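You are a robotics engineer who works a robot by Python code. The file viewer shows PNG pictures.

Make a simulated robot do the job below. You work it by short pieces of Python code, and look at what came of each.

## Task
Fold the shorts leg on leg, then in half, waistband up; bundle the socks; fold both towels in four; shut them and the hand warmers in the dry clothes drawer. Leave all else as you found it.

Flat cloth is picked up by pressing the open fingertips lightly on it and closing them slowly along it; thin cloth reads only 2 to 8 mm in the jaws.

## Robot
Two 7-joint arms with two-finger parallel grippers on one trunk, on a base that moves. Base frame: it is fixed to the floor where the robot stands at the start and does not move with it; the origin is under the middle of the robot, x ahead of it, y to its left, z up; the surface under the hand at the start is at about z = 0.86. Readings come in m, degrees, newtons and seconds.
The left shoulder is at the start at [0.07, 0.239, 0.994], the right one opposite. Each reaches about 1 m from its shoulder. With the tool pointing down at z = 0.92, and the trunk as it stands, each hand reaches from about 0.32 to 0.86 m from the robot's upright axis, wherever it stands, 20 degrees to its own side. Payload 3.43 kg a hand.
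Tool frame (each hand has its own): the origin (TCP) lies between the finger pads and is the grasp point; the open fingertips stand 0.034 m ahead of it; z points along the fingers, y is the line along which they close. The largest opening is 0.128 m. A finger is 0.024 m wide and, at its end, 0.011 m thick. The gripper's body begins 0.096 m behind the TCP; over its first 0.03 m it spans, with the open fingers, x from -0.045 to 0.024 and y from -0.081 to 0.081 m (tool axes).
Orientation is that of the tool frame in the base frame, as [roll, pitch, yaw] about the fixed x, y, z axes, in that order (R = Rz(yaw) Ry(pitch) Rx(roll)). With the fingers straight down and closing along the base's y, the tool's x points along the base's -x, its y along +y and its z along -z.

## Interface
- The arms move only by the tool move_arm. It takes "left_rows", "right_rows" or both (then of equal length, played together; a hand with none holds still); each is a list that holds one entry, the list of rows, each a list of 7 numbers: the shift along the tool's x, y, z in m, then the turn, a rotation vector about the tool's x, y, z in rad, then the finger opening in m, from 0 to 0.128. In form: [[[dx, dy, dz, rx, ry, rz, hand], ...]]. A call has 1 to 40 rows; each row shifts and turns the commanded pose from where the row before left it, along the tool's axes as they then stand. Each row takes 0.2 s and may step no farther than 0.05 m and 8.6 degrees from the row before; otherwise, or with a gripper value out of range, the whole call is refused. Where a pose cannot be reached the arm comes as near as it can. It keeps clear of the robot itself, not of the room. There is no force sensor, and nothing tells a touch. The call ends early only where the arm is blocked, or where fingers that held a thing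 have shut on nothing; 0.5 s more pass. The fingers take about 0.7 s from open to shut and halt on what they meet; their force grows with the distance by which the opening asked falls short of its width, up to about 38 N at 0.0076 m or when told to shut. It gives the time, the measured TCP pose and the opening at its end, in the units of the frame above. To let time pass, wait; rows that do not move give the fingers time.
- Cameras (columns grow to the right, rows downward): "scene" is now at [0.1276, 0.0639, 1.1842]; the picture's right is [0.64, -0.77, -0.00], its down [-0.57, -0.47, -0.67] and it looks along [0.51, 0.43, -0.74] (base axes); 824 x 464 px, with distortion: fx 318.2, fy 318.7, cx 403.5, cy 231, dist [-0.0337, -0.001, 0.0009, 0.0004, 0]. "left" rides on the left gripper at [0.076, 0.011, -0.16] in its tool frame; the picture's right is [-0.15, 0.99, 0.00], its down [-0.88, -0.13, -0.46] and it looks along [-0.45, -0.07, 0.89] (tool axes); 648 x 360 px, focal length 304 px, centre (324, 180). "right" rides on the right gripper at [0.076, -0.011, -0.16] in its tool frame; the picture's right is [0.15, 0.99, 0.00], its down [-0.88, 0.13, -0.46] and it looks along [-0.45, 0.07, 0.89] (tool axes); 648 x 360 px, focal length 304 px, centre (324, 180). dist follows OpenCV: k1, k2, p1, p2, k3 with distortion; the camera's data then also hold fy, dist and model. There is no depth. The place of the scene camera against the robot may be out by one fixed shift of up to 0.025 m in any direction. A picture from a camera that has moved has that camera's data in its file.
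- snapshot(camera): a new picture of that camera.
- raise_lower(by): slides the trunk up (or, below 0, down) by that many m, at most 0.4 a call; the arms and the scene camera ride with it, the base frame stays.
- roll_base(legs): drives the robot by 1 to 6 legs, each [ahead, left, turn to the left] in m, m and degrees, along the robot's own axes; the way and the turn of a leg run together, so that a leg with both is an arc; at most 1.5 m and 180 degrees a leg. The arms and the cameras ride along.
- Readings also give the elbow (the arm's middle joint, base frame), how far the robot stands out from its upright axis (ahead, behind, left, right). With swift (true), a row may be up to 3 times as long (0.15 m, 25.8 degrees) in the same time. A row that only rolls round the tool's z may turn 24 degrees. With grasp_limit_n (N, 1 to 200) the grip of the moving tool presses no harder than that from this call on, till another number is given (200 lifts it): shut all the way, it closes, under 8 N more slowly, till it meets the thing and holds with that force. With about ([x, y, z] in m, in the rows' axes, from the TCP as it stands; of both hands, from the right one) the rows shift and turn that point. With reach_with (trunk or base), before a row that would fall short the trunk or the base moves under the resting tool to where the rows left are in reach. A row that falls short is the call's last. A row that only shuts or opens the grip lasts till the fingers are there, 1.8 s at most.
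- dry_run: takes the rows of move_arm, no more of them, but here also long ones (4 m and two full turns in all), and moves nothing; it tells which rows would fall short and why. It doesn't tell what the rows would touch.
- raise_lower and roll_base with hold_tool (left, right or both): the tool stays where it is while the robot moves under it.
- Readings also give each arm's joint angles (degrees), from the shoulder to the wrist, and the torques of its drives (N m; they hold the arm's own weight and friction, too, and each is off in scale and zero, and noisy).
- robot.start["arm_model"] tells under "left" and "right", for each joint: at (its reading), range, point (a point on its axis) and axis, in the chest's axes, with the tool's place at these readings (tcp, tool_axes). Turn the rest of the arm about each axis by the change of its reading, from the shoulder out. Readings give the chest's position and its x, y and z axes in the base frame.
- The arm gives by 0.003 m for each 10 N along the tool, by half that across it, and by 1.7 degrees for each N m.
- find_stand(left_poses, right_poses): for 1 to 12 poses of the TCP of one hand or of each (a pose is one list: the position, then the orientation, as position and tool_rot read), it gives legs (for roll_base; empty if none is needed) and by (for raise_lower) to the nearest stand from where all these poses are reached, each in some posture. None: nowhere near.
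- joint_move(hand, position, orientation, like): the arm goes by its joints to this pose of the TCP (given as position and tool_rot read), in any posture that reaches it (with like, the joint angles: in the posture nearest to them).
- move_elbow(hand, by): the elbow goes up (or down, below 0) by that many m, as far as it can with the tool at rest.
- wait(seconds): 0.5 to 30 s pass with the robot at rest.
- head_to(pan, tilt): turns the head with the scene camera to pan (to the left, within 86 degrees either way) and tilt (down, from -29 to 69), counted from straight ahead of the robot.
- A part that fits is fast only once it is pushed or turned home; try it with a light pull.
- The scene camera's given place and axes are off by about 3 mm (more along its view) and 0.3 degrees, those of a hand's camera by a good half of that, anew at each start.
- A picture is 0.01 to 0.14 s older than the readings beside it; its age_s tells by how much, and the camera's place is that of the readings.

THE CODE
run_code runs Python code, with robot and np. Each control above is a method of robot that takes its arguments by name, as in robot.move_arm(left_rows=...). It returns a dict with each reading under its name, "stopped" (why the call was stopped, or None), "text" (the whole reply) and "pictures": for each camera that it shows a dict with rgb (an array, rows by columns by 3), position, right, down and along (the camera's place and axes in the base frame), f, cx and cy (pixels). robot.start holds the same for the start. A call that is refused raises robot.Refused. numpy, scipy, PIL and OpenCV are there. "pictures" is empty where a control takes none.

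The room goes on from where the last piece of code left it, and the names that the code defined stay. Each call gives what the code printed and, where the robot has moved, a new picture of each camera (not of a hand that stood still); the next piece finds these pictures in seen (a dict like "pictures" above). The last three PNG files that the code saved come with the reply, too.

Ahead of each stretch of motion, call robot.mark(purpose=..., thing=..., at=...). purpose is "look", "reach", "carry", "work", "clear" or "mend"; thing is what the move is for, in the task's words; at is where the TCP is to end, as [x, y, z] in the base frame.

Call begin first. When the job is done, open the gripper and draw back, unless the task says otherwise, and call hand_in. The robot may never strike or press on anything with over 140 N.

Request:
begin()

```text
The code runs in /workdir/runs/start0.
time_s: 0.0
left_position: [0.3607, 0.4622, 0.9491]
left_tool_rot: [-179.9, -0.1, 180.0]
left_finger_gap: 0.1281
left_joint angles: [12.6, 118.1, 1.3, 126.6, 120.8, -85.2, 32.5]
left_joint torques: [8.76, 14.03, 4.97, -2.95, 0.1, 0.0, -0.11]
left_elbow: [0.058, 0.617, 1.199]
right_position: [0.653, 0.0793, 0.9224]
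right_tool_rot: [-179.9, -0.1, -179.9]
right_finger_gap: 0.1281
right_joint angles: [105.2, 0.7, -88.4, 65.2, -76.9, 97.9, -114.4]
right_joint torques: [38.24, 2.89, 6.65, -1.97, 0.1, -0.02, 0.07]
right_elbow: [0.484, -0.212, 1.107]
trunk travel left (down, up): [-0.474, 0.466]
robot x, y, heading: [-0.0003, -0.0025, -0.0]
stands out: [0.7, 0.3, 0.71, 0.3]
chest position: [0.0033, 0.0021, 0.9936]
chest axes: [[1.0, 0.0, -0.0033], [0.0, 1.0, -0.0021], [0.0033, 0.0021, 1.0]]
head pan, tilt: [39.8, 47.7]
at 0 s; pictures: scene, right, left
```

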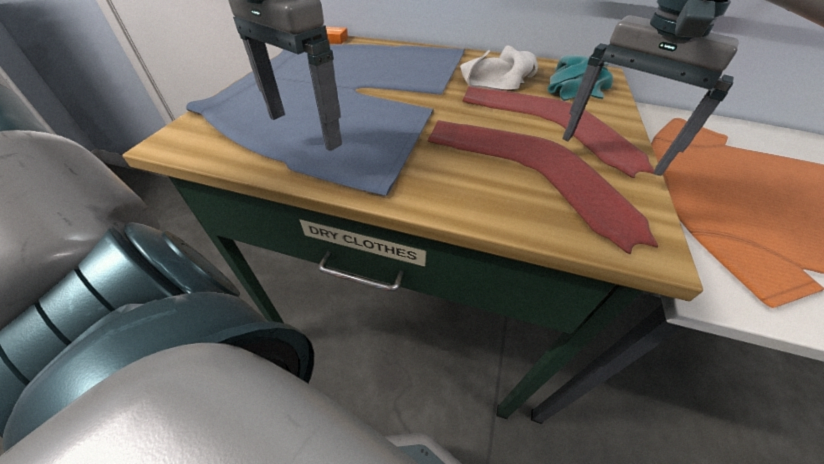

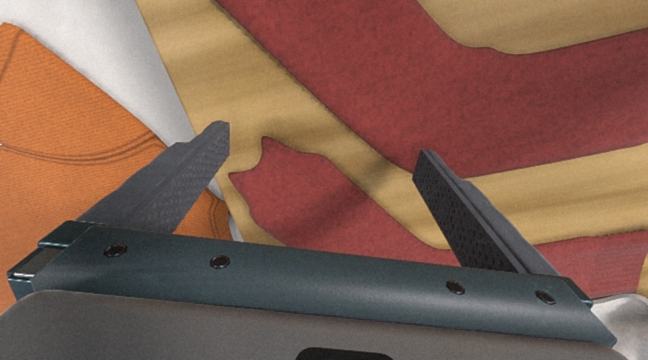

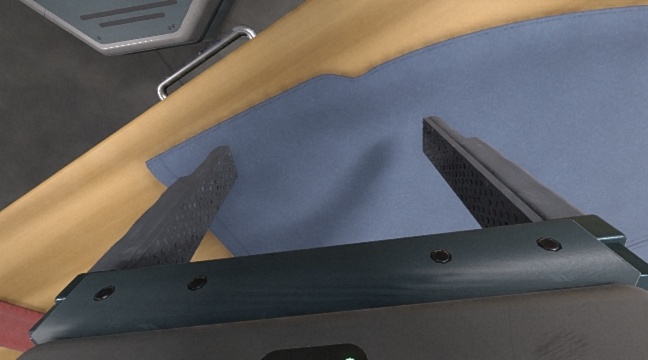

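```python
import numpy as np, cv2, json
from PIL import Image
print(robot.start.keys())
for k,v in robot.start.items():
    if k not in('pictures','text'): print(k,v)
for c,p in robot.start['pictures'].items():
    print(c,{k:(v if k!='rgb' else v.shape) for k,v in p.items()})
im=robot.start['pictures']['scene']['rgb']
Image.fromarray(im).resize((1648,928),Image.LANCZOS).save('s0.png')
print([m for m in dir(robot) if not m.startswith('_')])
```

```text
dict_keys(['stopped', 'text', 'time_s', 'left_position', 'left_tool_rot', 'left_finger_gap', 'left_joint angles', 'left_joint torques', 'left_elbow', 'right_position', 'right_tool_rot', 'right_finger_gap', 'right_joint angles', 'right_joint torques', 'right_elbow', 'trunk travel left (down, up)', 'robot x, y, heading', 'stands out', 'chest position', 'chest axes', 'head pan, tilt', 'pictures', 'arm_model'])
stopped None
time_s 0.0
left_position [0.3607, 0.4622, 0.9491]
left_tool_rot [-179.9, -0.1, 180.0]
left_finger_gap 0.1281
left_joint angles [12.6, 118.1, 1.3, 126.6, 120.8, -85.2, 32.5]
left_joint torques [8.76, 14.03, 4.97, -2.95, 0.1, 0.0, -0.11]
left_elbow [0.058, 0.617, 1.199]
right_position [0.653, 0.0793, 0.9224]
right_tool_rot [-179.9, -0.1, -179.9]
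right_finger_gap 0.1281
right_joint angles [105.2, 0.7, -88.4, 65.2, -76.9, 97.9, -114.4]
right_joint torques [38.24, 2.89, 6.65, -1.97, 0.1, -0.02, 0.07]
right_elbow [0.484, -0.212, 1.107]
trunk travel left (down, up) [-0.474, 0.466]
robot x, y, heading [-0.0003, -0.0025, -0.0]
stands out [0.7, 0.3, 0.71, 0.3]
chest position [0.0033, 0.0021, 0.9936]
chest axes [[1.0, 0.0, -0.0033], [0.0, 1.0, -0.0021], [0.0033, 0.0021, 1.0]]
head pan, tilt [39.8, 47.7]
arm_model {'left': {'at': [12.59, 118.13, 1.34, 126.56, 120.77, -85.18, 32.46], 'range': [[-66.0, 170.0], [-23.0, 147.0], [-147.0, 147.0], [2.0, 144.0], [-164.0, 164.0], [-115.0, 115.0], [-172.0, 172.0]], 'point': [[0.0667, 0.1612, 0.0009], [0.0667, 0.2373, 0.0011], [0.0533, 0.3506, 0.0604], [0.0537, 0.6144, 0.2067], [0.1605, 0.5797, 0.2148], [0.3531, 0.4575, 0.1962], [0.3534, 0.4576, 0.1412]], 'axis': [[0.0, -1.0, -0.0021], [0.9752, -0.0005, 0.2212], [0.1043, -0.8809, -0.4616], [0.2178, 0.4731, -0.8536], [-0.8415, 0.534, 0.0812], [-0.5362, -0.8441, -0.0053], [-0.0052, -0.003, 1.0]], 'slides': [False, False, False, False, False, False, False], 'tcp': [0.3543, 0.4582, -0.0398], 'tool_axes': [[-1.0, -0.0007, -0.0052], [-0.0007, 1.0, 0.003], [0.0052, 0.003, -1.0]]}, 'right': {'at': [105.2, 0.74, -88.37, 65.24, -76.93, 97.87, -114.43], 'range': [[-66.0, 170.0], [-23.0, 147.0], [-147.0, 147.0], [2.0, 144.0], [-164.0, 164.0], [-115.0, 115.0], [-172.0, 172.0]], 'point': [[0.0667, -0.1654, 0.0002], [0.0667, -0.2415, 0.0001], [0.1906, -0.2433, 0.0342], [0.4799, -0.2147, 0.1148], [0.5523, -0.1316, 0.1374], [0.6457, 0.0749, 0.1697], [0.646, 0.075, 0.1147]], 'axis': [[0.0, -1.0, -0.0021], [0.2655, 0.002, -0.9641], [0.964, -0.0134, 0.2654], [-0.2657, -0.0304, 0.9636], [0.4081, 0.902, 0.141], [-0.9109, 0.4127, -0.0035], [0.0049, 0.0022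, -1.0]], 'slides': [False, False, False, False, False, False, False], 'tcp': [0.6469, 0.0754, -0.0663], 'tool_axes': [[-1.0, -0.001, -0.0049], [-0.001, 1.0, 0.0022], [0.0049, 0.0022, -1.0]]}}
scene {'position': array([0.1276, 0.0639, 1.1842]), 'right': array([ 6.405e-01, -7.680e-01, -5.000e-04]), 'down': array([-0.5701, -0.475 , -0.6704]), 'along': array([ 0.5146,  0.4297, -0.742 ]), 'f': 318.2, 'cx': 403.5, 'cy': 231.0, 'fy': 318.7, 'dist': array([-0.0337, -0.001 ,  0.0009,  0.0004,  0.    ]), 'model': 'radial', 'age_s': 0.041, 'rgb': (464, 824, 3)}
right {'position': array([0.5769, 0.0677, 1.0819]), 'right': array([-0.1468,  0.9892, -0.0016]), 'down': array([0.8807, 0.1315, 0.455 ]), 'along': array([ 0.4503,  0.0654, -0.8905]), 'f': 303.7, 'cx': 324.0, 'cy': 180.0, 'age_s': 0.032, 'rgb': (360, 648, 3)}
left {'position': array([0.2855, 0.4737, 1.1089]), 'right': array([ 1.463e-01,  9.892e-01, -8.000e-04]), 'down': array([ 0.8807, -0.1299,  0.4555]), 'along': array([ 0.4505, -0.0673, -0.8903]), 'f': 303.7, 'cx': 324.0, 'cy': 180.0, 'age_s': 0.04, 'rgb': (360, 648, 3)}
['Refused', 'start']
at 0 s; pictures: s0.png
```

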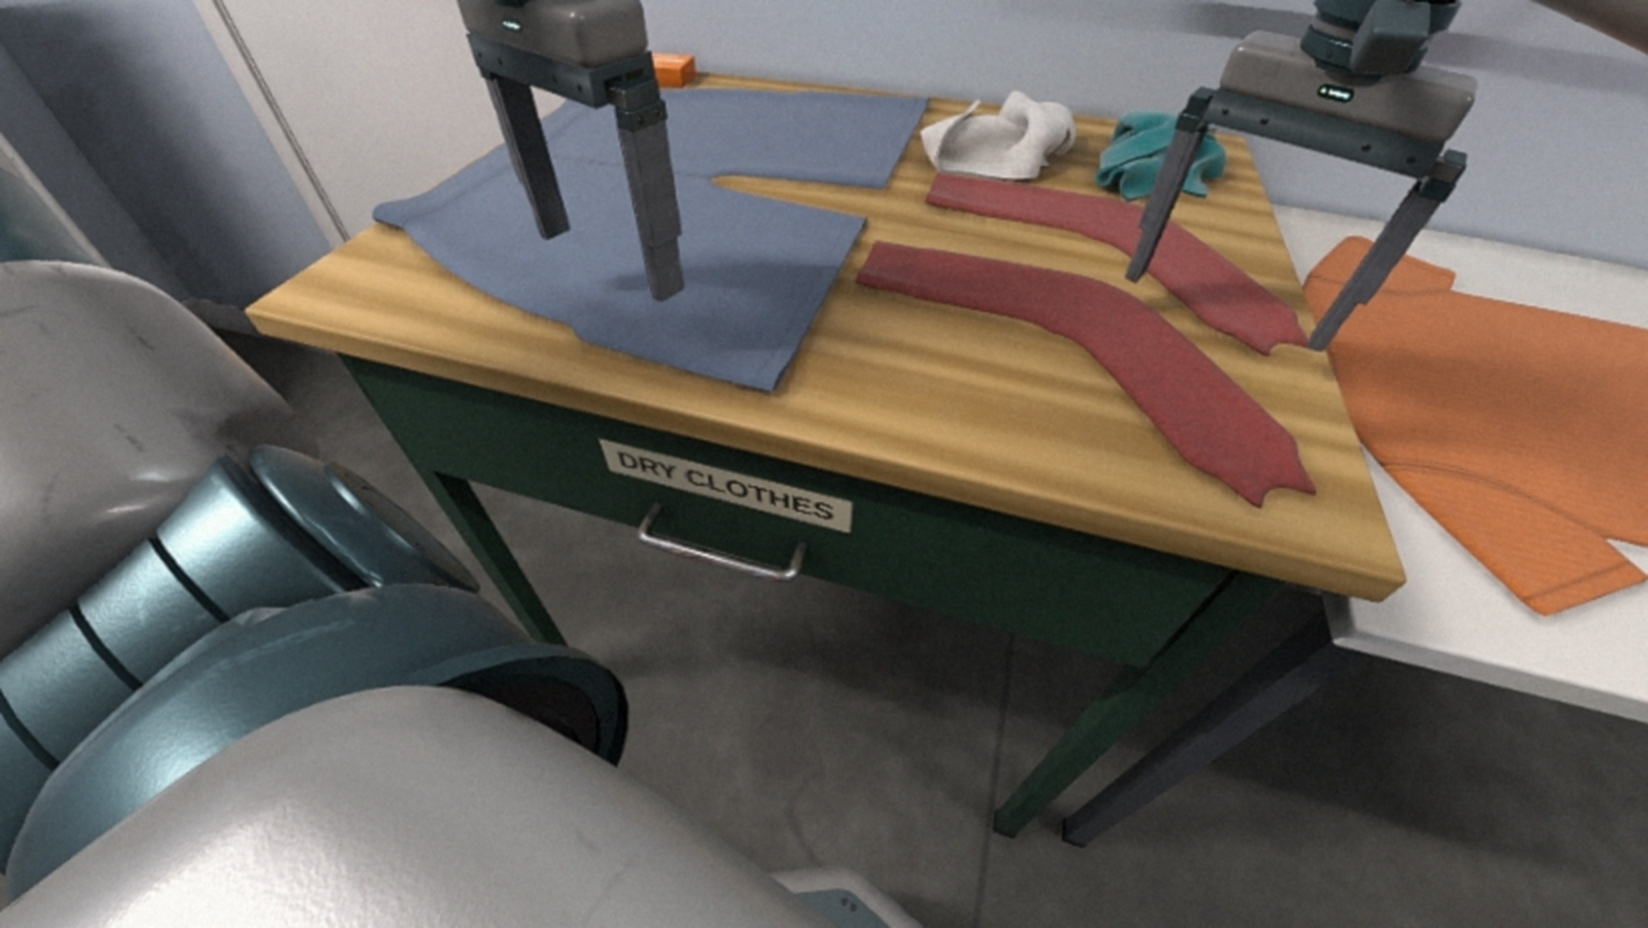

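```python
from scipy.spatial.transform import Rotation as Rot
def proj(p,P):
    P=np.asarray(P,float); d=P-np.array(p['position'])
    x=d@np.array(p['right']); y=d@np.array(p['down']); z=d@np.array(p['along'])
    z=np.where(z>1e-3,z,np.nan)
    x=x/z;y=y/z
    if 'dist' in p and p['dist'] is not None:
        k1,k2,p1,p2,k3=p['dist']; r2=x*x+y*y
        r2=np.where(r2<4,r2,np.nan)
        c=1+k1*r2+k2*r2**2+k3*r2**3
        x,y=x*c+2*p1*x*y+p2*(r2+2*x*x), y*c+p1*(r2+2*y*y)+2*p2*x*y
    return np.stack([p['f']*x+p['cx'],p.get('fy',p['f'])*y+p['cy']],-1)
def ray(p,u,v):
    if 'dist' in p and p['dist'] is not None:
        K=np.array([[p['f'],0,p['cx']],[0,p.get('fy',p['f']),p['cy']],[0,0,1]])
        x,y=cv2.undistortPointsIter(np.array([[[u,v]]],float),K,np.array(p['dist']),None,None,(3,50,1e-9))[0,0]
    else: x,y=(u-p['cx'])/p['f'],(v-p['cy'])/p['f']
    d=x*np.array(p['right'])+y*np.array(p['down'])+np.array(p['along'])
    return d/np.linalg.norm(d)
def bp(p,u,v,z=0.86):
    d=ray(p,u,v);o=np.array(p['position']);return o+d*(z-o[2])/d[2]
def tri(obs):
    A=np.zeros((3,3));b=np.zeros(3)
    for p,u,v in obs:
        d=ray(p,u,v);M=np.eye(3)-np.outer(d,d);A+=M;b+=M@np.array(p['position'])
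    X=np.linalg.solve(A,b)
    return X,[np.round(proj(p,X)-[u,v],1) for p,u,v in obs]
S0=robot.start['pictures']
s=S0['scene']
for n,(u,v) in dict(FL=(246,309),FR=(1406,580),BR=(1243,135),BL=(696,71),sh1=(776,392),sh2=(866,218),sh3=(886,188),sh4=(928,98),sh5=(374,212),crotch=(712,181)).items():
    print(n,bp(s,u/2,v/2).round(3))
print(tri([(s,776/2,391/2),(S0['left'],146,162)]))
print(tri([(s,575/2,330/2),(S0['left'],352,76)]))
print(tri([(s,1270/2,355/2),(S0['right'],262,136)]))
print(tri([(s,643/2,535/2),(S0['left'],244,29)]))
print(tri([(s,792/2,576/2),(S0['left'],160,88)]))
```

```text
FL [0.169 0.768 0.86 ]
FR [ 0.511 -0.088  0.86 ]
BR [1.185 0.181 0.86 ]
BL [0.885 0.927 0.86 ]
sh1 [0.392 0.316 0.86 ]
sh2 [0.66  0.427 0.86 ]
sh3 [0.732 0.451 0.86 ]
sh4 [1.015 0.574 0.86 ]
sh5 [0.332 0.858 0.86 ]
crotch [0.618 0.617 0.86 ]
(array([0.37306893, 0.30521374, 0.87368336]), [array([-3.8,  3.4]), array([-1.4,  8.5])])
(array([0.32844604, 0.48695439, 0.87106969]), [array([-3.7,  1.5]), array([-2.2,  8.7])])
(array([0.65030312, 0.03556218, 0.88282423]), [array([0.2, 0. ]), array([0.4, 0. ])])
(array([0.28064504, 0.3829238 , 0.73078338]), [array([-2.3,  1. ]), array([-0.4,  4.1])])
(array([0.33191594, 0.25936564, 0.72384585]), [array([-3.9,  2.6]), array([-0.6,  6.3])])
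at 0 s; pictures: none, as the robot has not moved
```

```python
def RT(rot): return Rot.from_euler('xyz',rot,degrees=True).as_matrix()
def fingers(pos,rot,gap):
    R=RT(rot);pts=[]
    for sg in(-1,1):
        pts.append([np.array(pos)+R@np.array([sx*0.012,sg*(gap/2+t),0.034]) for sx,t in((-1,0),(1,0),(1,0.011),(-1,0.011))])
    return np.array(pts)
def crop(p,box,sc=4,polys=(),name=None,grid=True):
    x0,y0,x1,y1=box
    im=np.array(Image.fromarray(p['rgb']).crop(box).resize(((x1-x0)*sc,(y1-y0)*sc),Image.BICUBIC))
    for P in polys:
        q=(proj(p,P)-[x0,y0]+0.5)*sc
        if np.isnan(q).any(): continue
        cv2.polylines(im,[q.astype(np.int32)],True,(0,255,0),1)
    if grid:
        st=20 if sc>=4 else 50
        for x in range((x0//st+1)*st,x1,st):
            cv2.line(im,(int((x-x0+.5)*sc),0),(int((x-x0+.5)*sc),8),(255,255,0),1);cv2.putText(im,str(x),(int((x-x0)*sc)-12,20),0,0.4,(255,255,0),1)
        for y in range((y0//st+1)*st,y1,st):
            cv2.line(im,(0,int((y-y0+.5)*sc)),(8,int((y-y0+.5)*sc)),(255,255,0),1);cv2.putText(im,str(y),(10,int((y-y0)*sc)+6),0,0.4,(255,255,0),1)
    if name: Image.fromarray(im).save(name)
    return im
st=robot.start
FL=fingers(st['left_position'],st['left_tool_rot'],0.128);FR=fingers(st['right_position'],st['right_tool_rot'],0.128)
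crop(s,(240,80,380,170),8,FL,'a.png');crop(s,(545,105,700,195),8,FR,'b.png')
crop(S0['left'],(150,80,500,220),4,FL,'c.png')
print(proj(s,FL).round(1),proj(s,FR).round(1))
```

```text
[[[336.3 151.2]
  [323.8 158.5]
  [328.9 161.4]
  [341.3 153.9]]

 [[284.6 123.5]
  [272.4 129.4]
  [268.5 127.2]
  [280.7 121.4]]] [[[653.4 175.4]
  [650.  183.1]
  [658.  186.2]
  [661.1 178.4]]

 [[571.5 144.7]
  [566.4 150.8]
  [559.9 148.4]
  [565.1 142.3]]]
at 0 s; pictures: a.png, b.png, c.png
```

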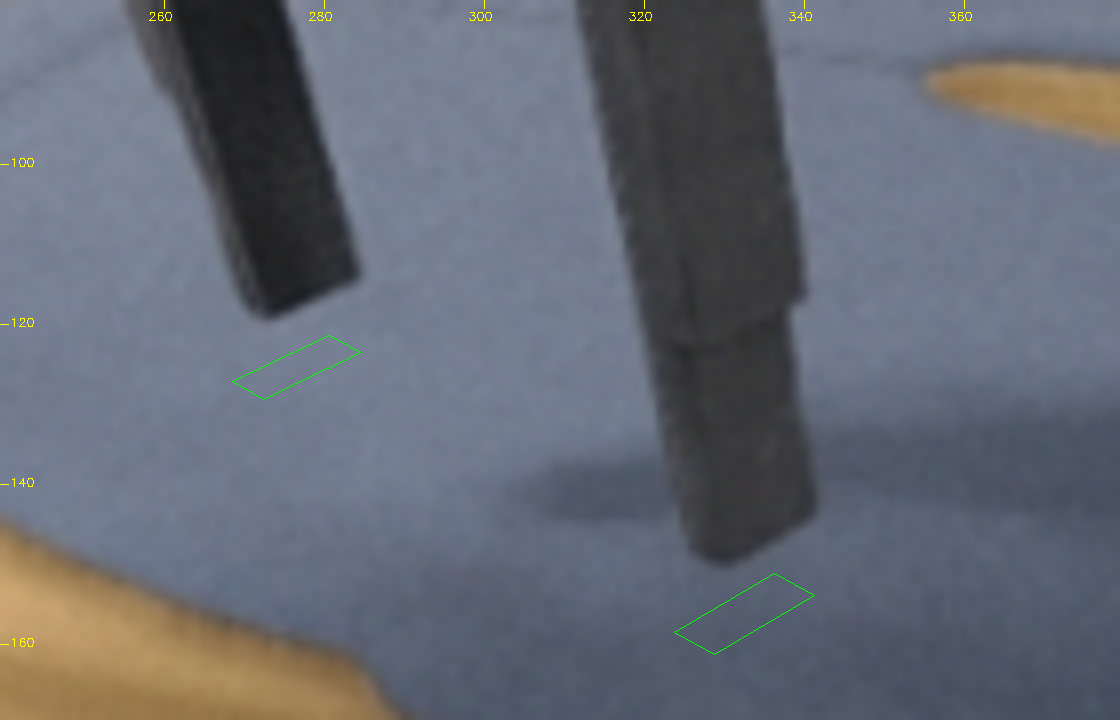

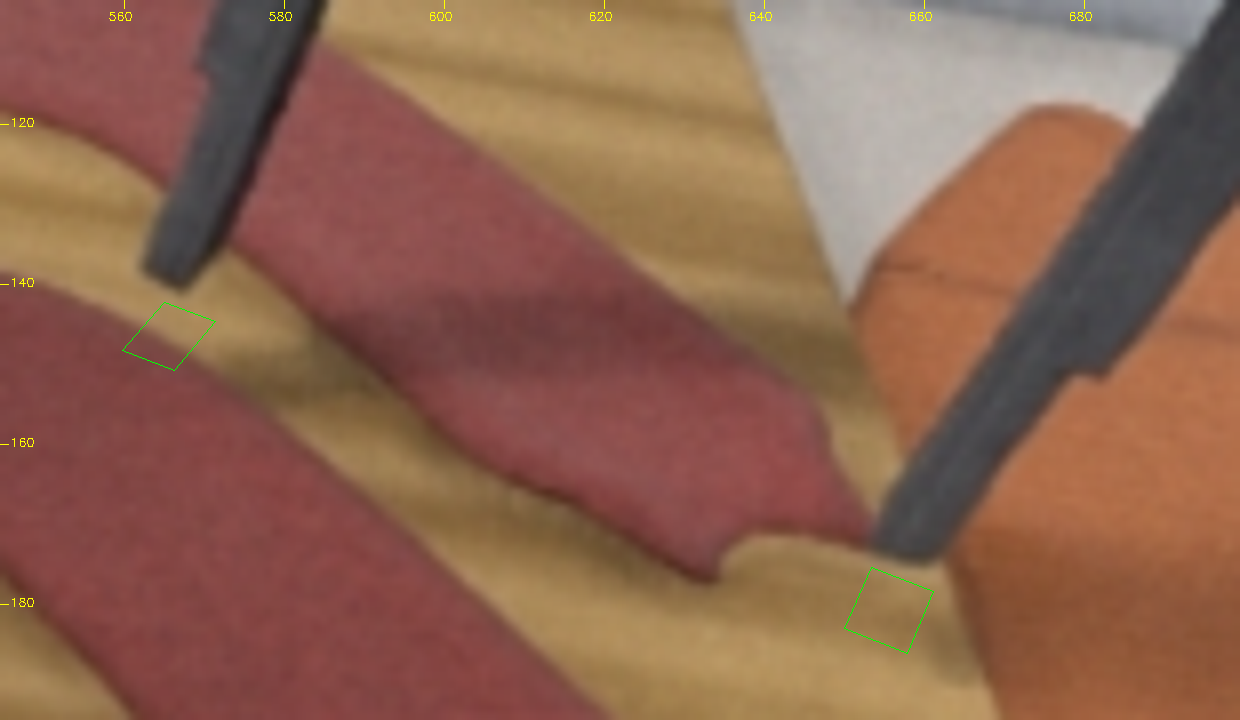

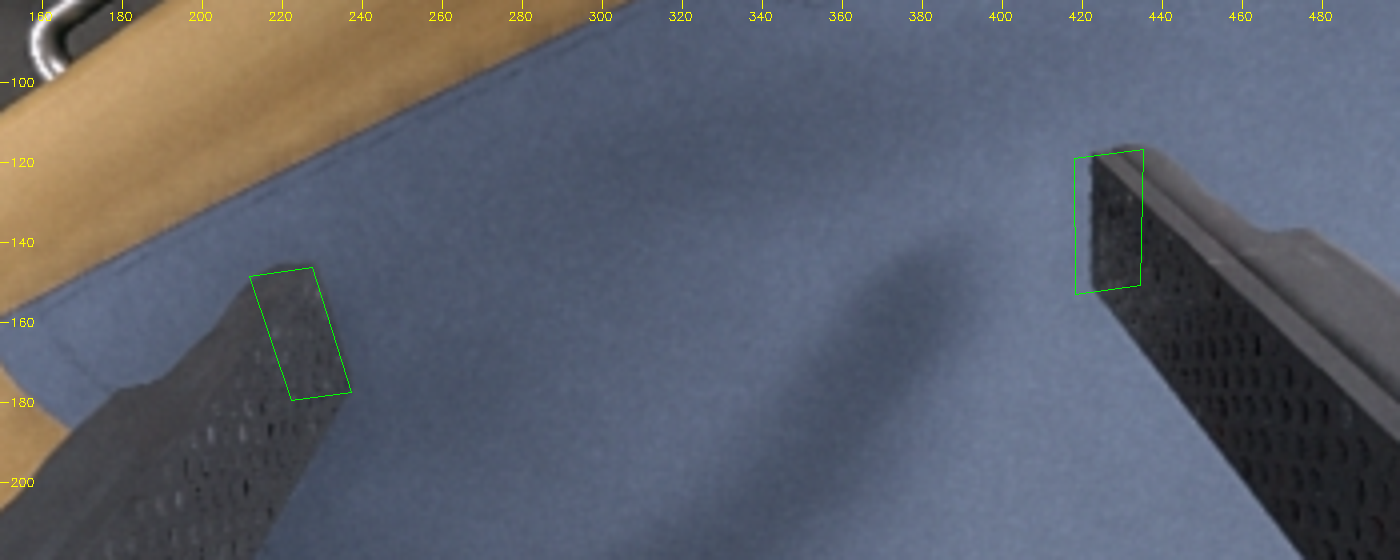

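```python
from scipy.optimize import least_squares
obs=[(FL[0][2],(330.3,150.5)),(FL[0][3],(341.5,144.2)),(FL[0][1],(325.3,148)),(FL[1][0],(284.7,114)),(FL[1][1],(273,119.7)),(FR[0][1],(653,173)),(FR[0][2],(661,175.3)),(FR[1][1],(567.5,141)),(FR[1][2],(562,138.3))]
cor=[('left',(387.5,195.5),(146,161.5)),('right',(633.5,177),(262,136))]
def shifted(p,d):
    q=dict(p);q['position']=np.array(p['position'])+d;return q
def res(x):
    q=shifted(s,x[:3]);r=[]
    for P,uv in obs: r+=list(proj(q,P)-uv)
    for c,a,b in cor:
        X,e=tri([(q,*a),(S0[c],*b)]); r+=list(proj(q,X)-a)+list(proj(S0[c],X)-b)
    return np.array(r)
o=least_squares(res,[0,0,0]);print(o.x,o.fun.round(1))
SH=o.x.copy()
q=shifted(s,SH)
for c,a,b in cor+[('left',(287.5,165),(354,77)),('left',(643/2,535/2),(246,30)),('left',(792/2,576/2),(160,89))]: print(tri([(q,*a),(S0[c],*b)]))
for n,(u,v) in dict(FL=(246,309),FR=(1406,580),BR=(1243,135),BL=(696,71),sh1=(776,392),sh2=(866,218),sh3=(886,188),sh4=(928,98),sh5=(374,212),crotch=(712,181)).items():
    print(n,bp(q,u/2,v/2).round(3))
```

```text
[-0.00875923 -0.00451152 -0.01204755] [-0.3 -0.2  1.  -1.1 -0.4 -0.5  0.7 -0.1  0.2 -0.1 -0.4 -0.4 -0.4  0.3
  0.8  0.2 -0.2  0.5 -0.7  0.6 -0.2  1.6  0.3  0.   0.6  0. ]
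(array([0.37046895, 0.30119447, 0.8624799 ]), [array([-0.7,  0.6]), array([-0.2,  1.6])])
(array([0.65833425, 0.03218451, 0.86099061]), [array([0.3, 0. ]), array([0.6, 0. ])])
(array([0.32854632, 0.49120831, 0.85188304]), [array([-1.3,  0.5]), array([-0.7,  2.9])])
(array([0.27796611, 0.38198613, 0.71185261]), [array([-0.2,  0.1]), array([-0. ,  0.3])])
(array([0.32938963, 0.25421353, 0.71045869]), [array([-1.1,  0.7]), array([-0.1,  1.8])])
FL [0.158 0.737 0.86 ]
FR [ 0.488 -0.087  0.86 ]
BR [1.137 0.172 0.86 ]
BL [0.848 0.89  0.86 ]
sh1 [0.374 0.302 0.86 ]
sh2 [0.631 0.409 0.86 ]
sh3 [0.701 0.432 0.86 ]
sh4 [0.973 0.551 0.86 ]
sh5 [0.316 0.824 0.86 ]
crotch [0.591 0.592 0.86 ]
at 0 s; pictures: none, as the robot has not moved
```

```python
TH=np.radians(21.8); TO=np.array([0.323,0.325,0.0])
RTb=Rot.from_euler('z',TH).as_matrix()
def T2B(p):
    p=np.asarray(p,float); return p@RTb.T+TO
def B2T(p):
    p=np.asarray(p,float); return (p-TO)@RTb
HEAD0=0.0
def fix(p,cam='scene',hd=0.0):
    if cam!='scene' or p.get('fixed'): return p
    q=shifted(p,Rot.from_euler('z',hd,degrees=True).as_matrix()@SH); q['fixed']=True; return q
def ortho(p,u0=-0.1,u1=0.8,v0=-0.6,v1=0.6,z=0.86,sc=1000,name=None,step=0.05,marks=()):
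    us=u1-np.arange(int((u1-u0)*sc))/sc; vs=v1-np.arange(int((v1-v0)*sc))/sc
    U,V=np.meshgrid(us,vs,indexing='ij')
    P=T2B(np.stack([U,V,np.full_like(U,z)],-1))
    m=np.nan_to_num(proj(p,P),nan=-10).astype(np.float32)
    im=cv2.remap(p['rgb'],m[...,0],m[...,1],cv2.INTER_CUBIC)
    if step:
        ov=im.copy()
        for u in np.arange(np.ceil(u0/step)*step,u1,step):
            y=int(round((u1-u)*sc));cv2.line(ov,(0,y),(im.shape[1],y),(255,255,255),1)
        for v in np.arange(np.ceil(v0/step)*step,v1,step):
            x=int(round((v1-v)*sc));cv2.line(ov,(x,0),(x,im.shape[0]),(255,255,255),1)
        im=cv2.addWeighted(im,0.8,ov,0.2,0)
        for u in np.arange(np.ceil(u0/step)*step,u1,step):
            cv2.putText(im,'%.2f'%u,(2,int((u1-u)*sc)+4),0,0.4,(255,255,0),1)
        for v in np.arange(np.ceil(v0/step)*step,v1,step):
            cv2.putText(im,'%.2f'%v,(int((v1-v)*sc)-16,12),0,0.4,(255,255,0),1)
    for mk in marks:
        cv2.drawMarker(im,(int((v1-mk[1])*sc),int((u1-mk[0])*sc)),(0,255,0),cv2.MARKER_CROSS,12,1)
    if name: Image.fromarray(im).save(name)
    return im
ortho(fix(s),name='o.png')
robot.mark(purpose='look',thing='hand warmers',at=list(st['right_position']))
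r=robot.head_to(pan=-20,tilt=30)
p1=robot.snapshot(camera='scene')
print(p1.keys())
A1=p1['pictures']['scene'];Image.fromarray(A1['rgb']).resize((1648,928),Image.LANCZOS).save('a.png')
r=robot.head_to(pan=45,tilt=25)
A2=robot.snapshot(camera='scene')['pictures']['scene'];Image.fromarray(A2['rgb']).resize((1648,928),Image.LANCZOS).save('b.png')
print(r['text'])
```

```text
dict_keys(['stopped', 'text', 'taken', 'pictures'])
time_s: 3.5
left_position: [0.361, 0.4625, 0.949]
left_tool_rot: [-179.9, -0.1, 180.0]
left_finger_gap: 0.1281
left_joint angles: [12.5, 118.1, 1.3, 126.5, 120.8, -85.2, 32.4]
left_joint torques: [8.67, 13.99, 5.13, -3.17, 0.08, -0.03, -0.11]
left_elbow: [0.058, 0.617, 1.199]
right_position: [0.6528, 0.0793, 0.9224]
right_tool_rot: [-179.8, -0.2, -179.9]
right_finger_gap: 0.1281
right_joint angles: [105.2, 0.7, -88.4, 65.2, -76.9, 98.0, -114.4]
right_joint torques: [37.25, 2.64, 6.13, -1.86, 0.14, -0.16, 0.12]
right_elbow: [0.484, -0.212, 1.107]
trunk travel left (down, up): [-0.474, 0.466]
robot x, y, heading: [-0.0003, -0.0025, -0.0]
stands out: [0.7, 0.3, 0.71, 0.3]
chest position: [0.0033, 0.0021, 0.9936]
chest axes: [[1.0, 0.0, -0.0033], [0.0, 1.0, -0.0021], [0.0033, 0.0021, 1.0]]
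head pan, tilt: [45.0, 25.0]
at 3 s; pictures: scene, o.png, a.png, b.png
```

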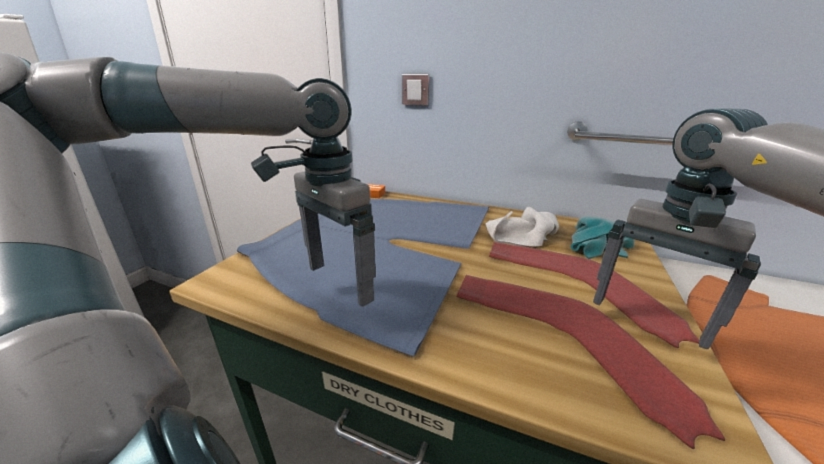

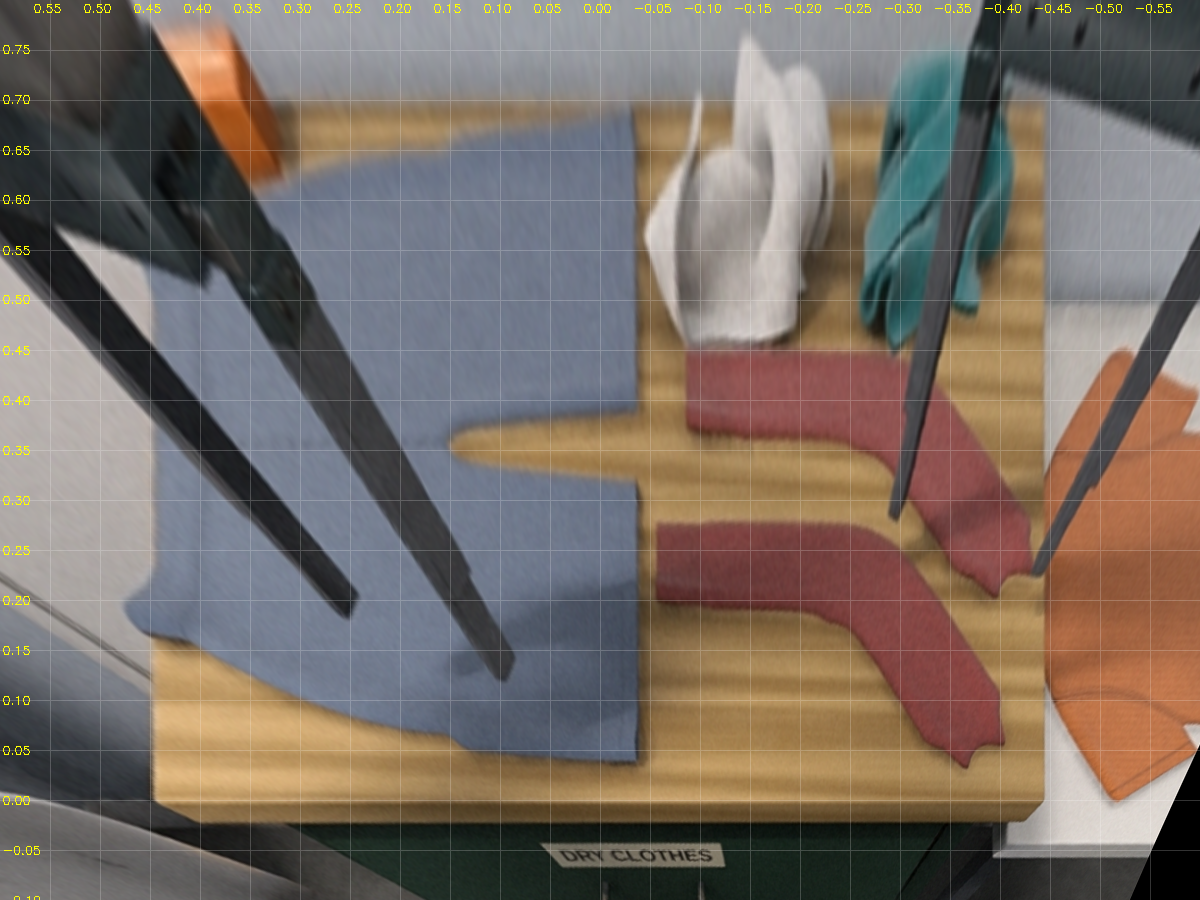

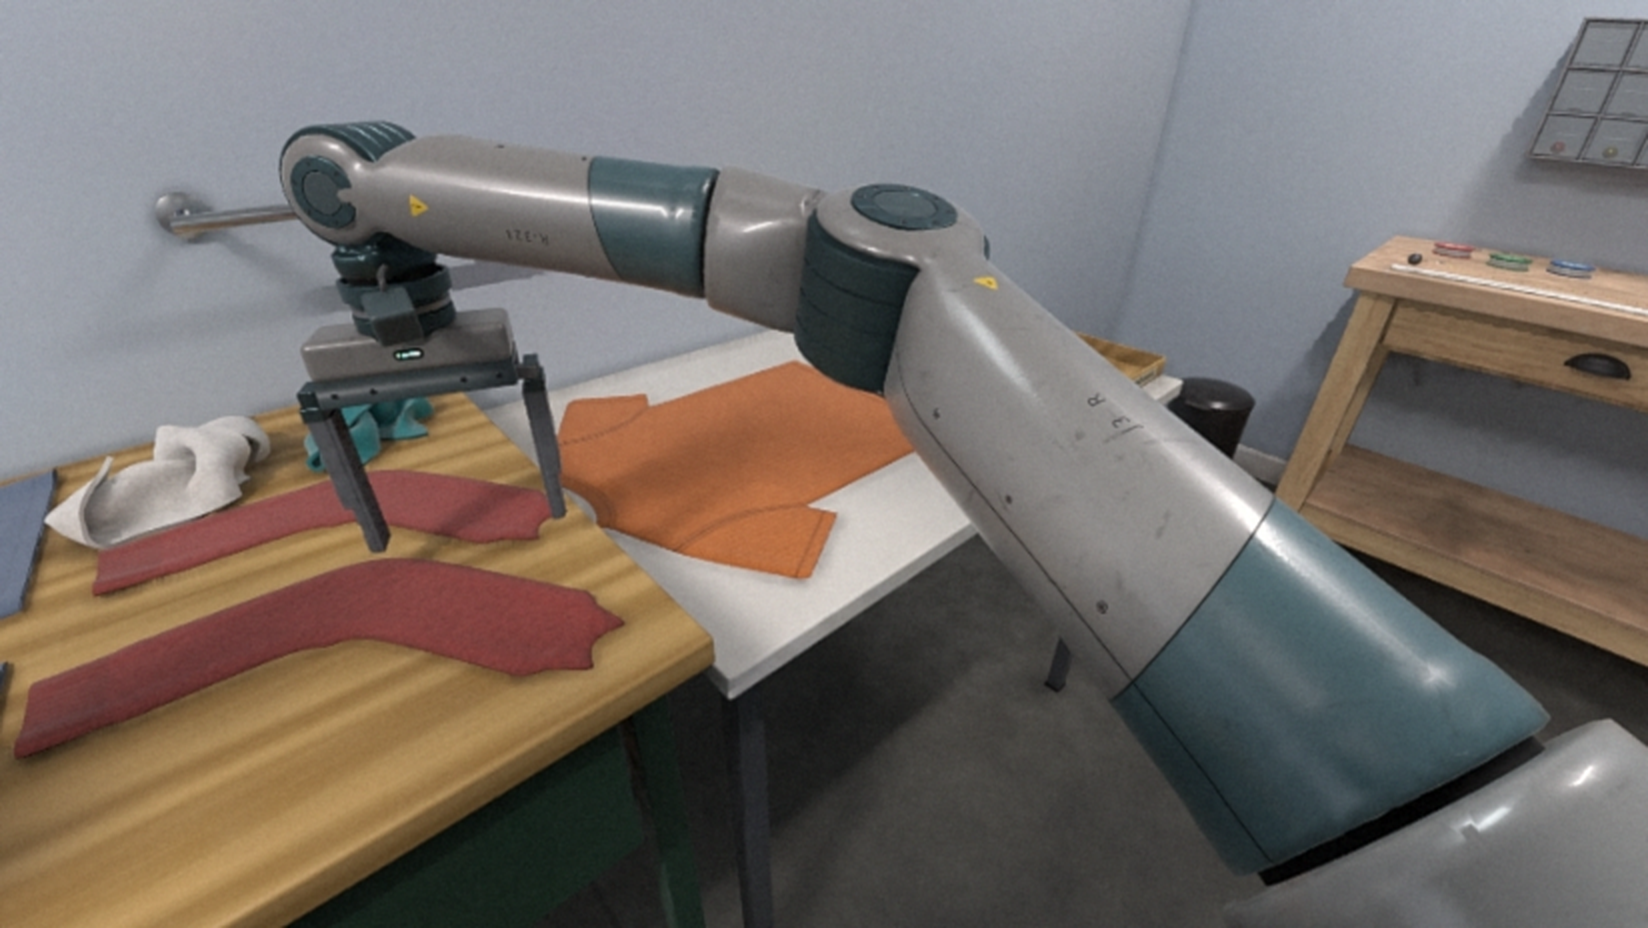

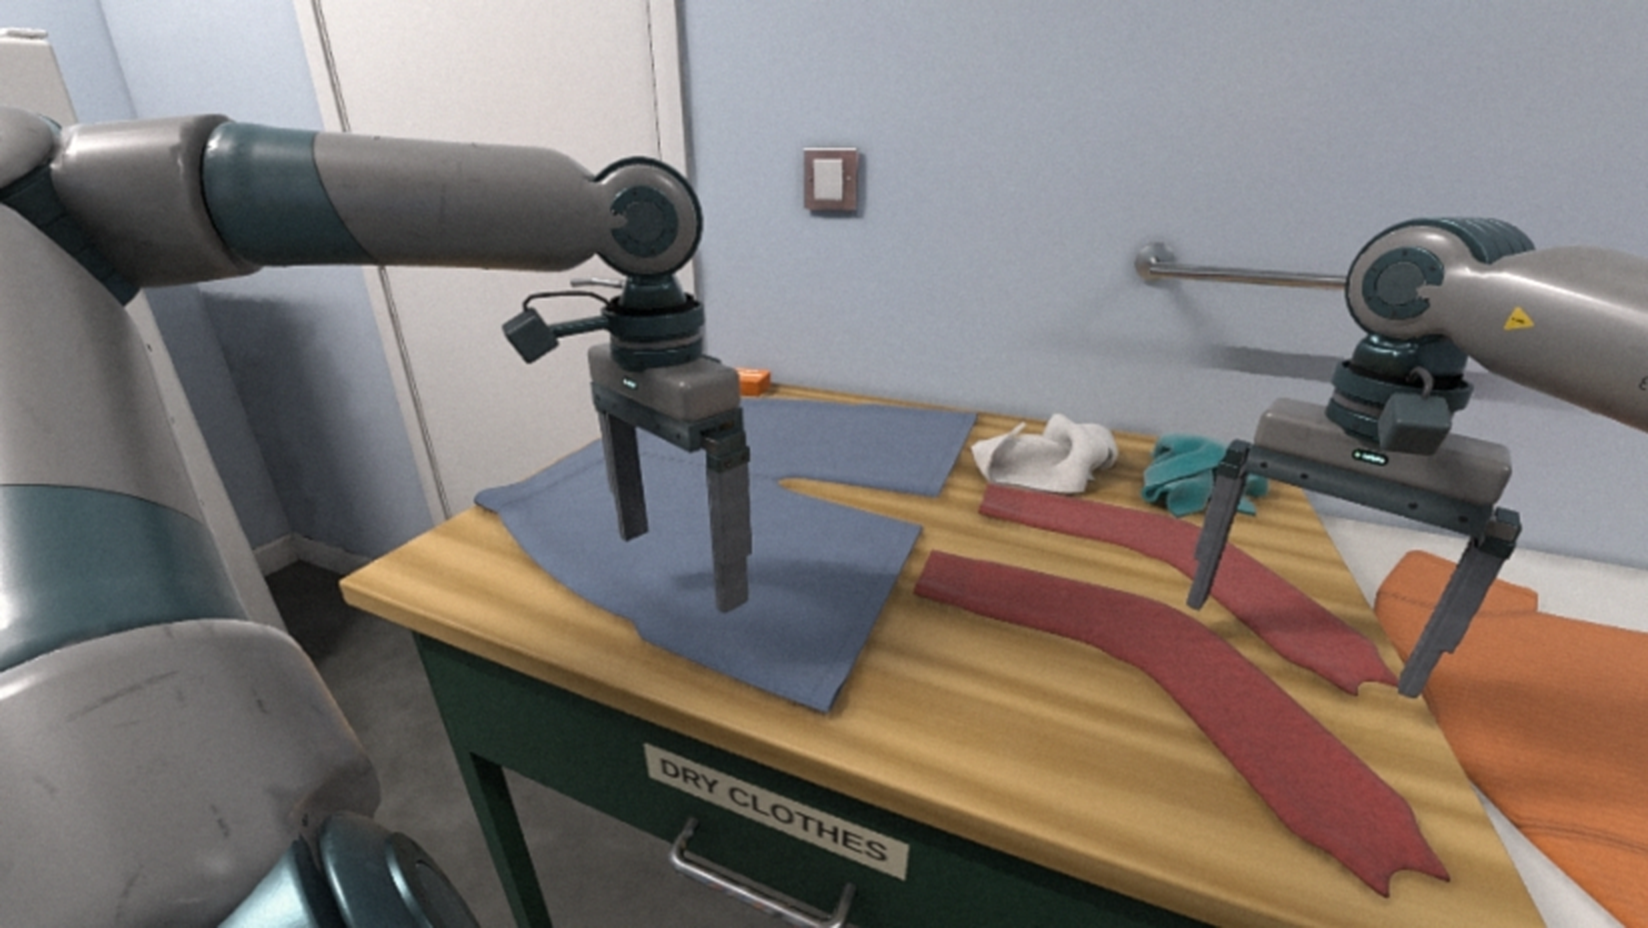

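```python
q=fix(s);a1=fix(A1);a2=fix(A2)
print('leg foot',B2T(bp(q,503,418,0)).round(3),'other table leg',B2T(bp(q,537,423,0)).round(3))
print('handle',B2T([0.27796611, 0.38198613, 0.71185261]),B2T([0.32938963, 0.25421353, 0.71045869]))
def onu(p,u,v,U):
    d=ray(p,u,v)@RTb;o=B2T(p['position']);return o+d*(U-o[0])/d[0]
for U in (0.0,0.02,0.03):
    print(U,[onu(q,a/2,b/2,U).round(3) for a,b in [(655,508),(803,546),(1150,663),(1232,575),(437,470),(340,355),(470,478),(1385,601)]])
for z in (0.15,0.25,0.35):
    print(z,[bp(S0['left'],a,b,z).round(3) for a,b in [(30,2),(105,54),(200,45),(228,0)]],[bp(q,a/2,b/2,z).round(3) for a,b in [(775,872),(850,868),(915,925)]])
print('wall/floor',B2T(bp(a2,295/2,560/2,0)))
for U in (0.7,0.75): print('rail',onu(a2,1155/2,263/2,U),onu(a2,830/2,180/2,U))
print(tri([(a2,1155/2,263/2),(a1,178/2,215/2)]),B2T(tri([(a2,1155/2,263/2),(a1,178/2,215/2)])[0]))
crop(a2,(330,160,430,220),10,name='a.png')
crop(a2,(470,190,660,270),8,name='b.png')
```

```text
leg foot [ 0.036 -0.407  0.   ] other table leg [ 0.054 -0.515  0.   ]
handle [-0.02065051  0.06963495  0.71185261] [-0.02035514 -0.06809714  0.71045869]
0.0 [array([0.   , 0.065, 0.728]), array([ 0.   , -0.073,  0.731]), array([ 0.   , -0.361,  0.698]), array([ 0.   , -0.362,  0.827]), array([0.   , 0.323, 0.688]), array([0.   , 0.355, 0.829]), array([0.   , 0.28 , 0.691]), array([ 0.   , -0.446,  0.838])]
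0.02 [array([0.02 , 0.081, 0.697]), array([ 0.02 , -0.066,  0.7  ]), array([ 0.02 , -0.375,  0.665]), array([ 0.02 , -0.375,  0.803]), array([0.02 , 0.357, 0.654]), array([0.02 , 0.391, 0.806]), array([0.02 , 0.312, 0.657]), array([ 0.02 , -0.465,  0.814])]
0.03 [array([0.03 , 0.089, 0.681]), array([ 0.03 , -0.063,  0.685]), array([ 0.03 , -0.381,  0.649]), array([ 0.03 , -0.382,  0.791]), array([0.03 , 0.374, 0.638]), array([0.03 , 0.409, 0.794]), array([0.03 , 0.327, 0.641]), array([ 0.03 , -0.475,  0.803])]
0.15 [array([ 0.114, -0.313,  0.15 ]), array([ 0.267, -0.172,  0.15 ]), array([0.285, 0.111, 0.15 ]), array([0.188, 0.223, 0.15 ])] [array([0.215, 0.198, 0.15 ]), array([0.285, 0.121, 0.15 ]), array([0.287, 0.015, 0.15 ])]
0.25 [array([ 0.132, -0.231,  0.25 ]), array([ 0.269, -0.105,  0.25 ]), array([0.285, 0.149, 0.25 ]), array([0.198, 0.249, 0.25 ])] [array([0.205, 0.184, 0.25 ]), array([0.268, 0.115, 0.25 ]), array([0.271, 0.019, 0.25 ])]
0.35 [array([ 0.149, -0.149,  0.35 ]), array([ 0.271, -0.038,  0.35 ]), array([0.285, 0.186, 0.35 ]), array([0.208, 0.275, 0.35 ])] [array([0.196, 0.171, 0.35 ]), array([0.252, 0.109, 0.35 ]), array([0.254, 0.023, 0.35 ])]
wall/floor [0.6774076  2.17324677 0.        ]
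rail [ 0.7        -0.23821508  1.09793273] [0.7        0.22424109 1.19216698]
rail [ 0.75      -0.2424791  1.0919594] [0.75       0.24372543 1.19103283]
(array([1.03338519, 0.35509814, 1.1027274 ]), [array([ 0.2, -0.5]), array([0.1, 0.6])]) [ 0.67076006 -0.23586852  1.1027274 ]
at 3 s; pictures: a.png, b.png
```

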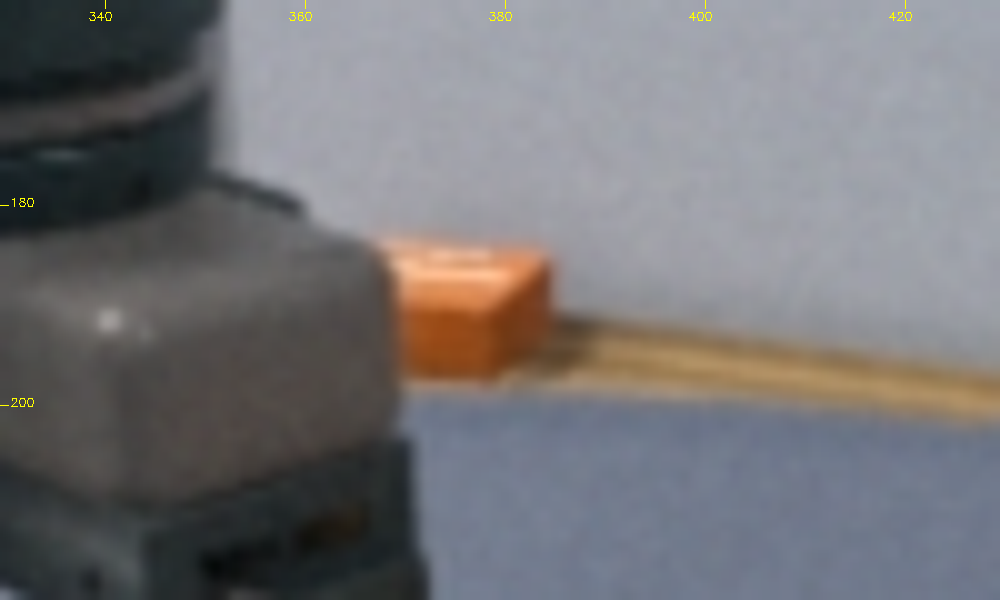

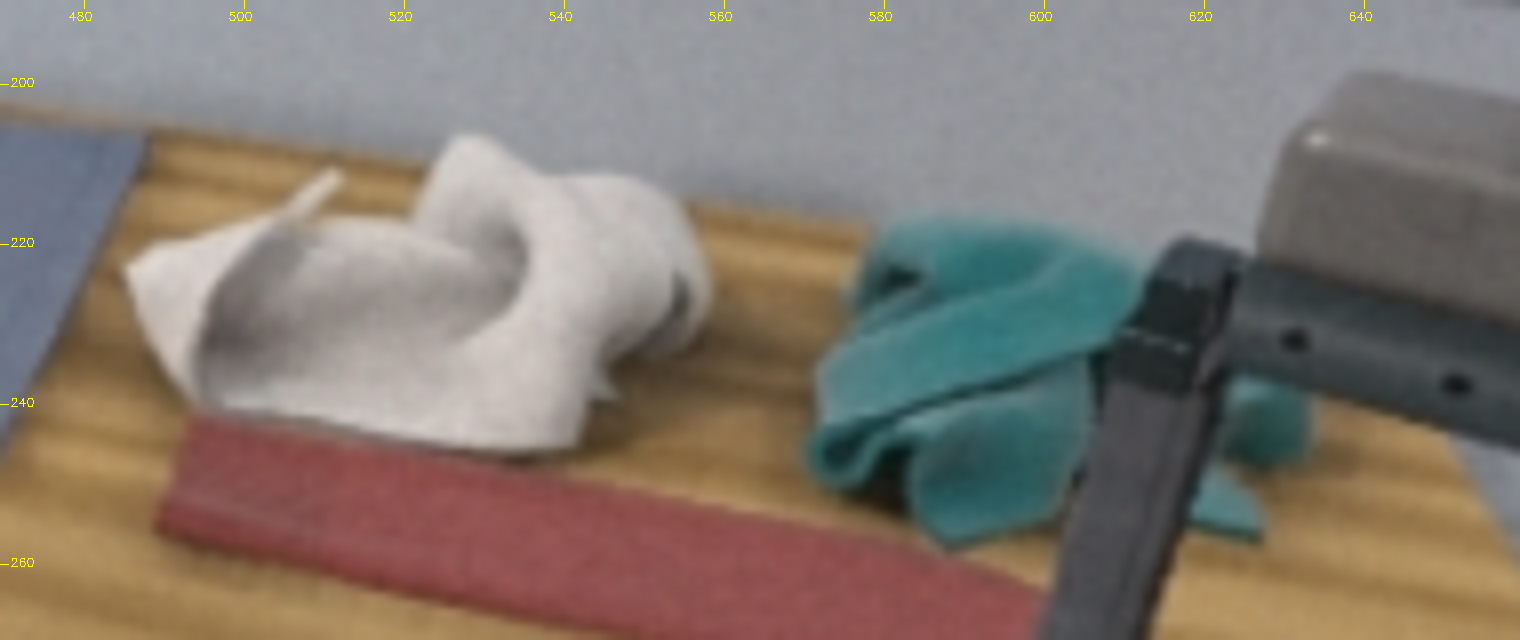

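```python
robot.mark(purpose='look',thing='room beside the table',at=list(st['left_position']))
r=robot.head_to(pan=80,tilt=35)
A3=robot.snapshot(camera='scene')['pictures']['scene'];Image.fromarray(A3['rgb']).resize((1648,928),Image.LANCZOS).save('b.png')
print(B2T(bp(a2,280/2,625/2,0)))
# FK model
AM=robot.start['arm_model']
def fk(h,qd,full=False):
    m=AM[h];R=np.eye(3);t=np.zeros(3);pts=[];axs=[]
    for i in range(7):
        a=np.array(m['axis'][i]);a=a/np.linalg.norm(a);p=np.array(m['point'][i])
        pts.append(R@p+t);axs.append(R@a)
        Ri=Rot.from_rotvec(a*np.radians(qd[i]-m['at'][i])).as_matrix()
        t=R@(p-Ri@p)+t;R=R@Ri
    pos=R@np.array(m['tcp'])+t;Rt=R@np.array(m['tool_axes']).T
    return (pos,Rt,np.array(pts),np.array(axs)) if full else (pos,Rt)
for h in('left','right'):
    pts=fk(h,AM[h]['at'],True)[2];print(np.linalg.norm(pts[3]-pts[1]),np.linalg.norm(pts[5]-pts[3]),np.linalg.norm(AM[h]['tcp']-pts[5]))
    print(fk(h,[0]*7,True)[2].round(3))
```

```text
[0.44586231 1.85176862 0.        ]
0.42970311844342013 0.33818370747272847 0.2360040889476282
[[ 0.067  0.161  0.001]
 [ 0.067  0.237  0.001]
 [ 0.067  0.238 -0.127]
 [ 0.101  0.238 -0.427]
 [ 0.068  0.238 -0.535]
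 [ 0.069  0.239 -0.764]
 [ 0.069  0.239 -0.819]]
0.42966099427339227 0.3381890151971232 0.23600358048131387
[[ 0.067 -0.165  0.   ]
 [ 0.067 -0.241  0.   ]
 [ 0.067 -0.241 -0.128]
 [ 0.101 -0.241 -0.428]
 [ 0.069 -0.24  -0.536]
 [ 0.069 -0.24  -0.765]
 [ 0.07  -0.24  -0.82 ]]
at 5 s; pictures: scene, b.png
```

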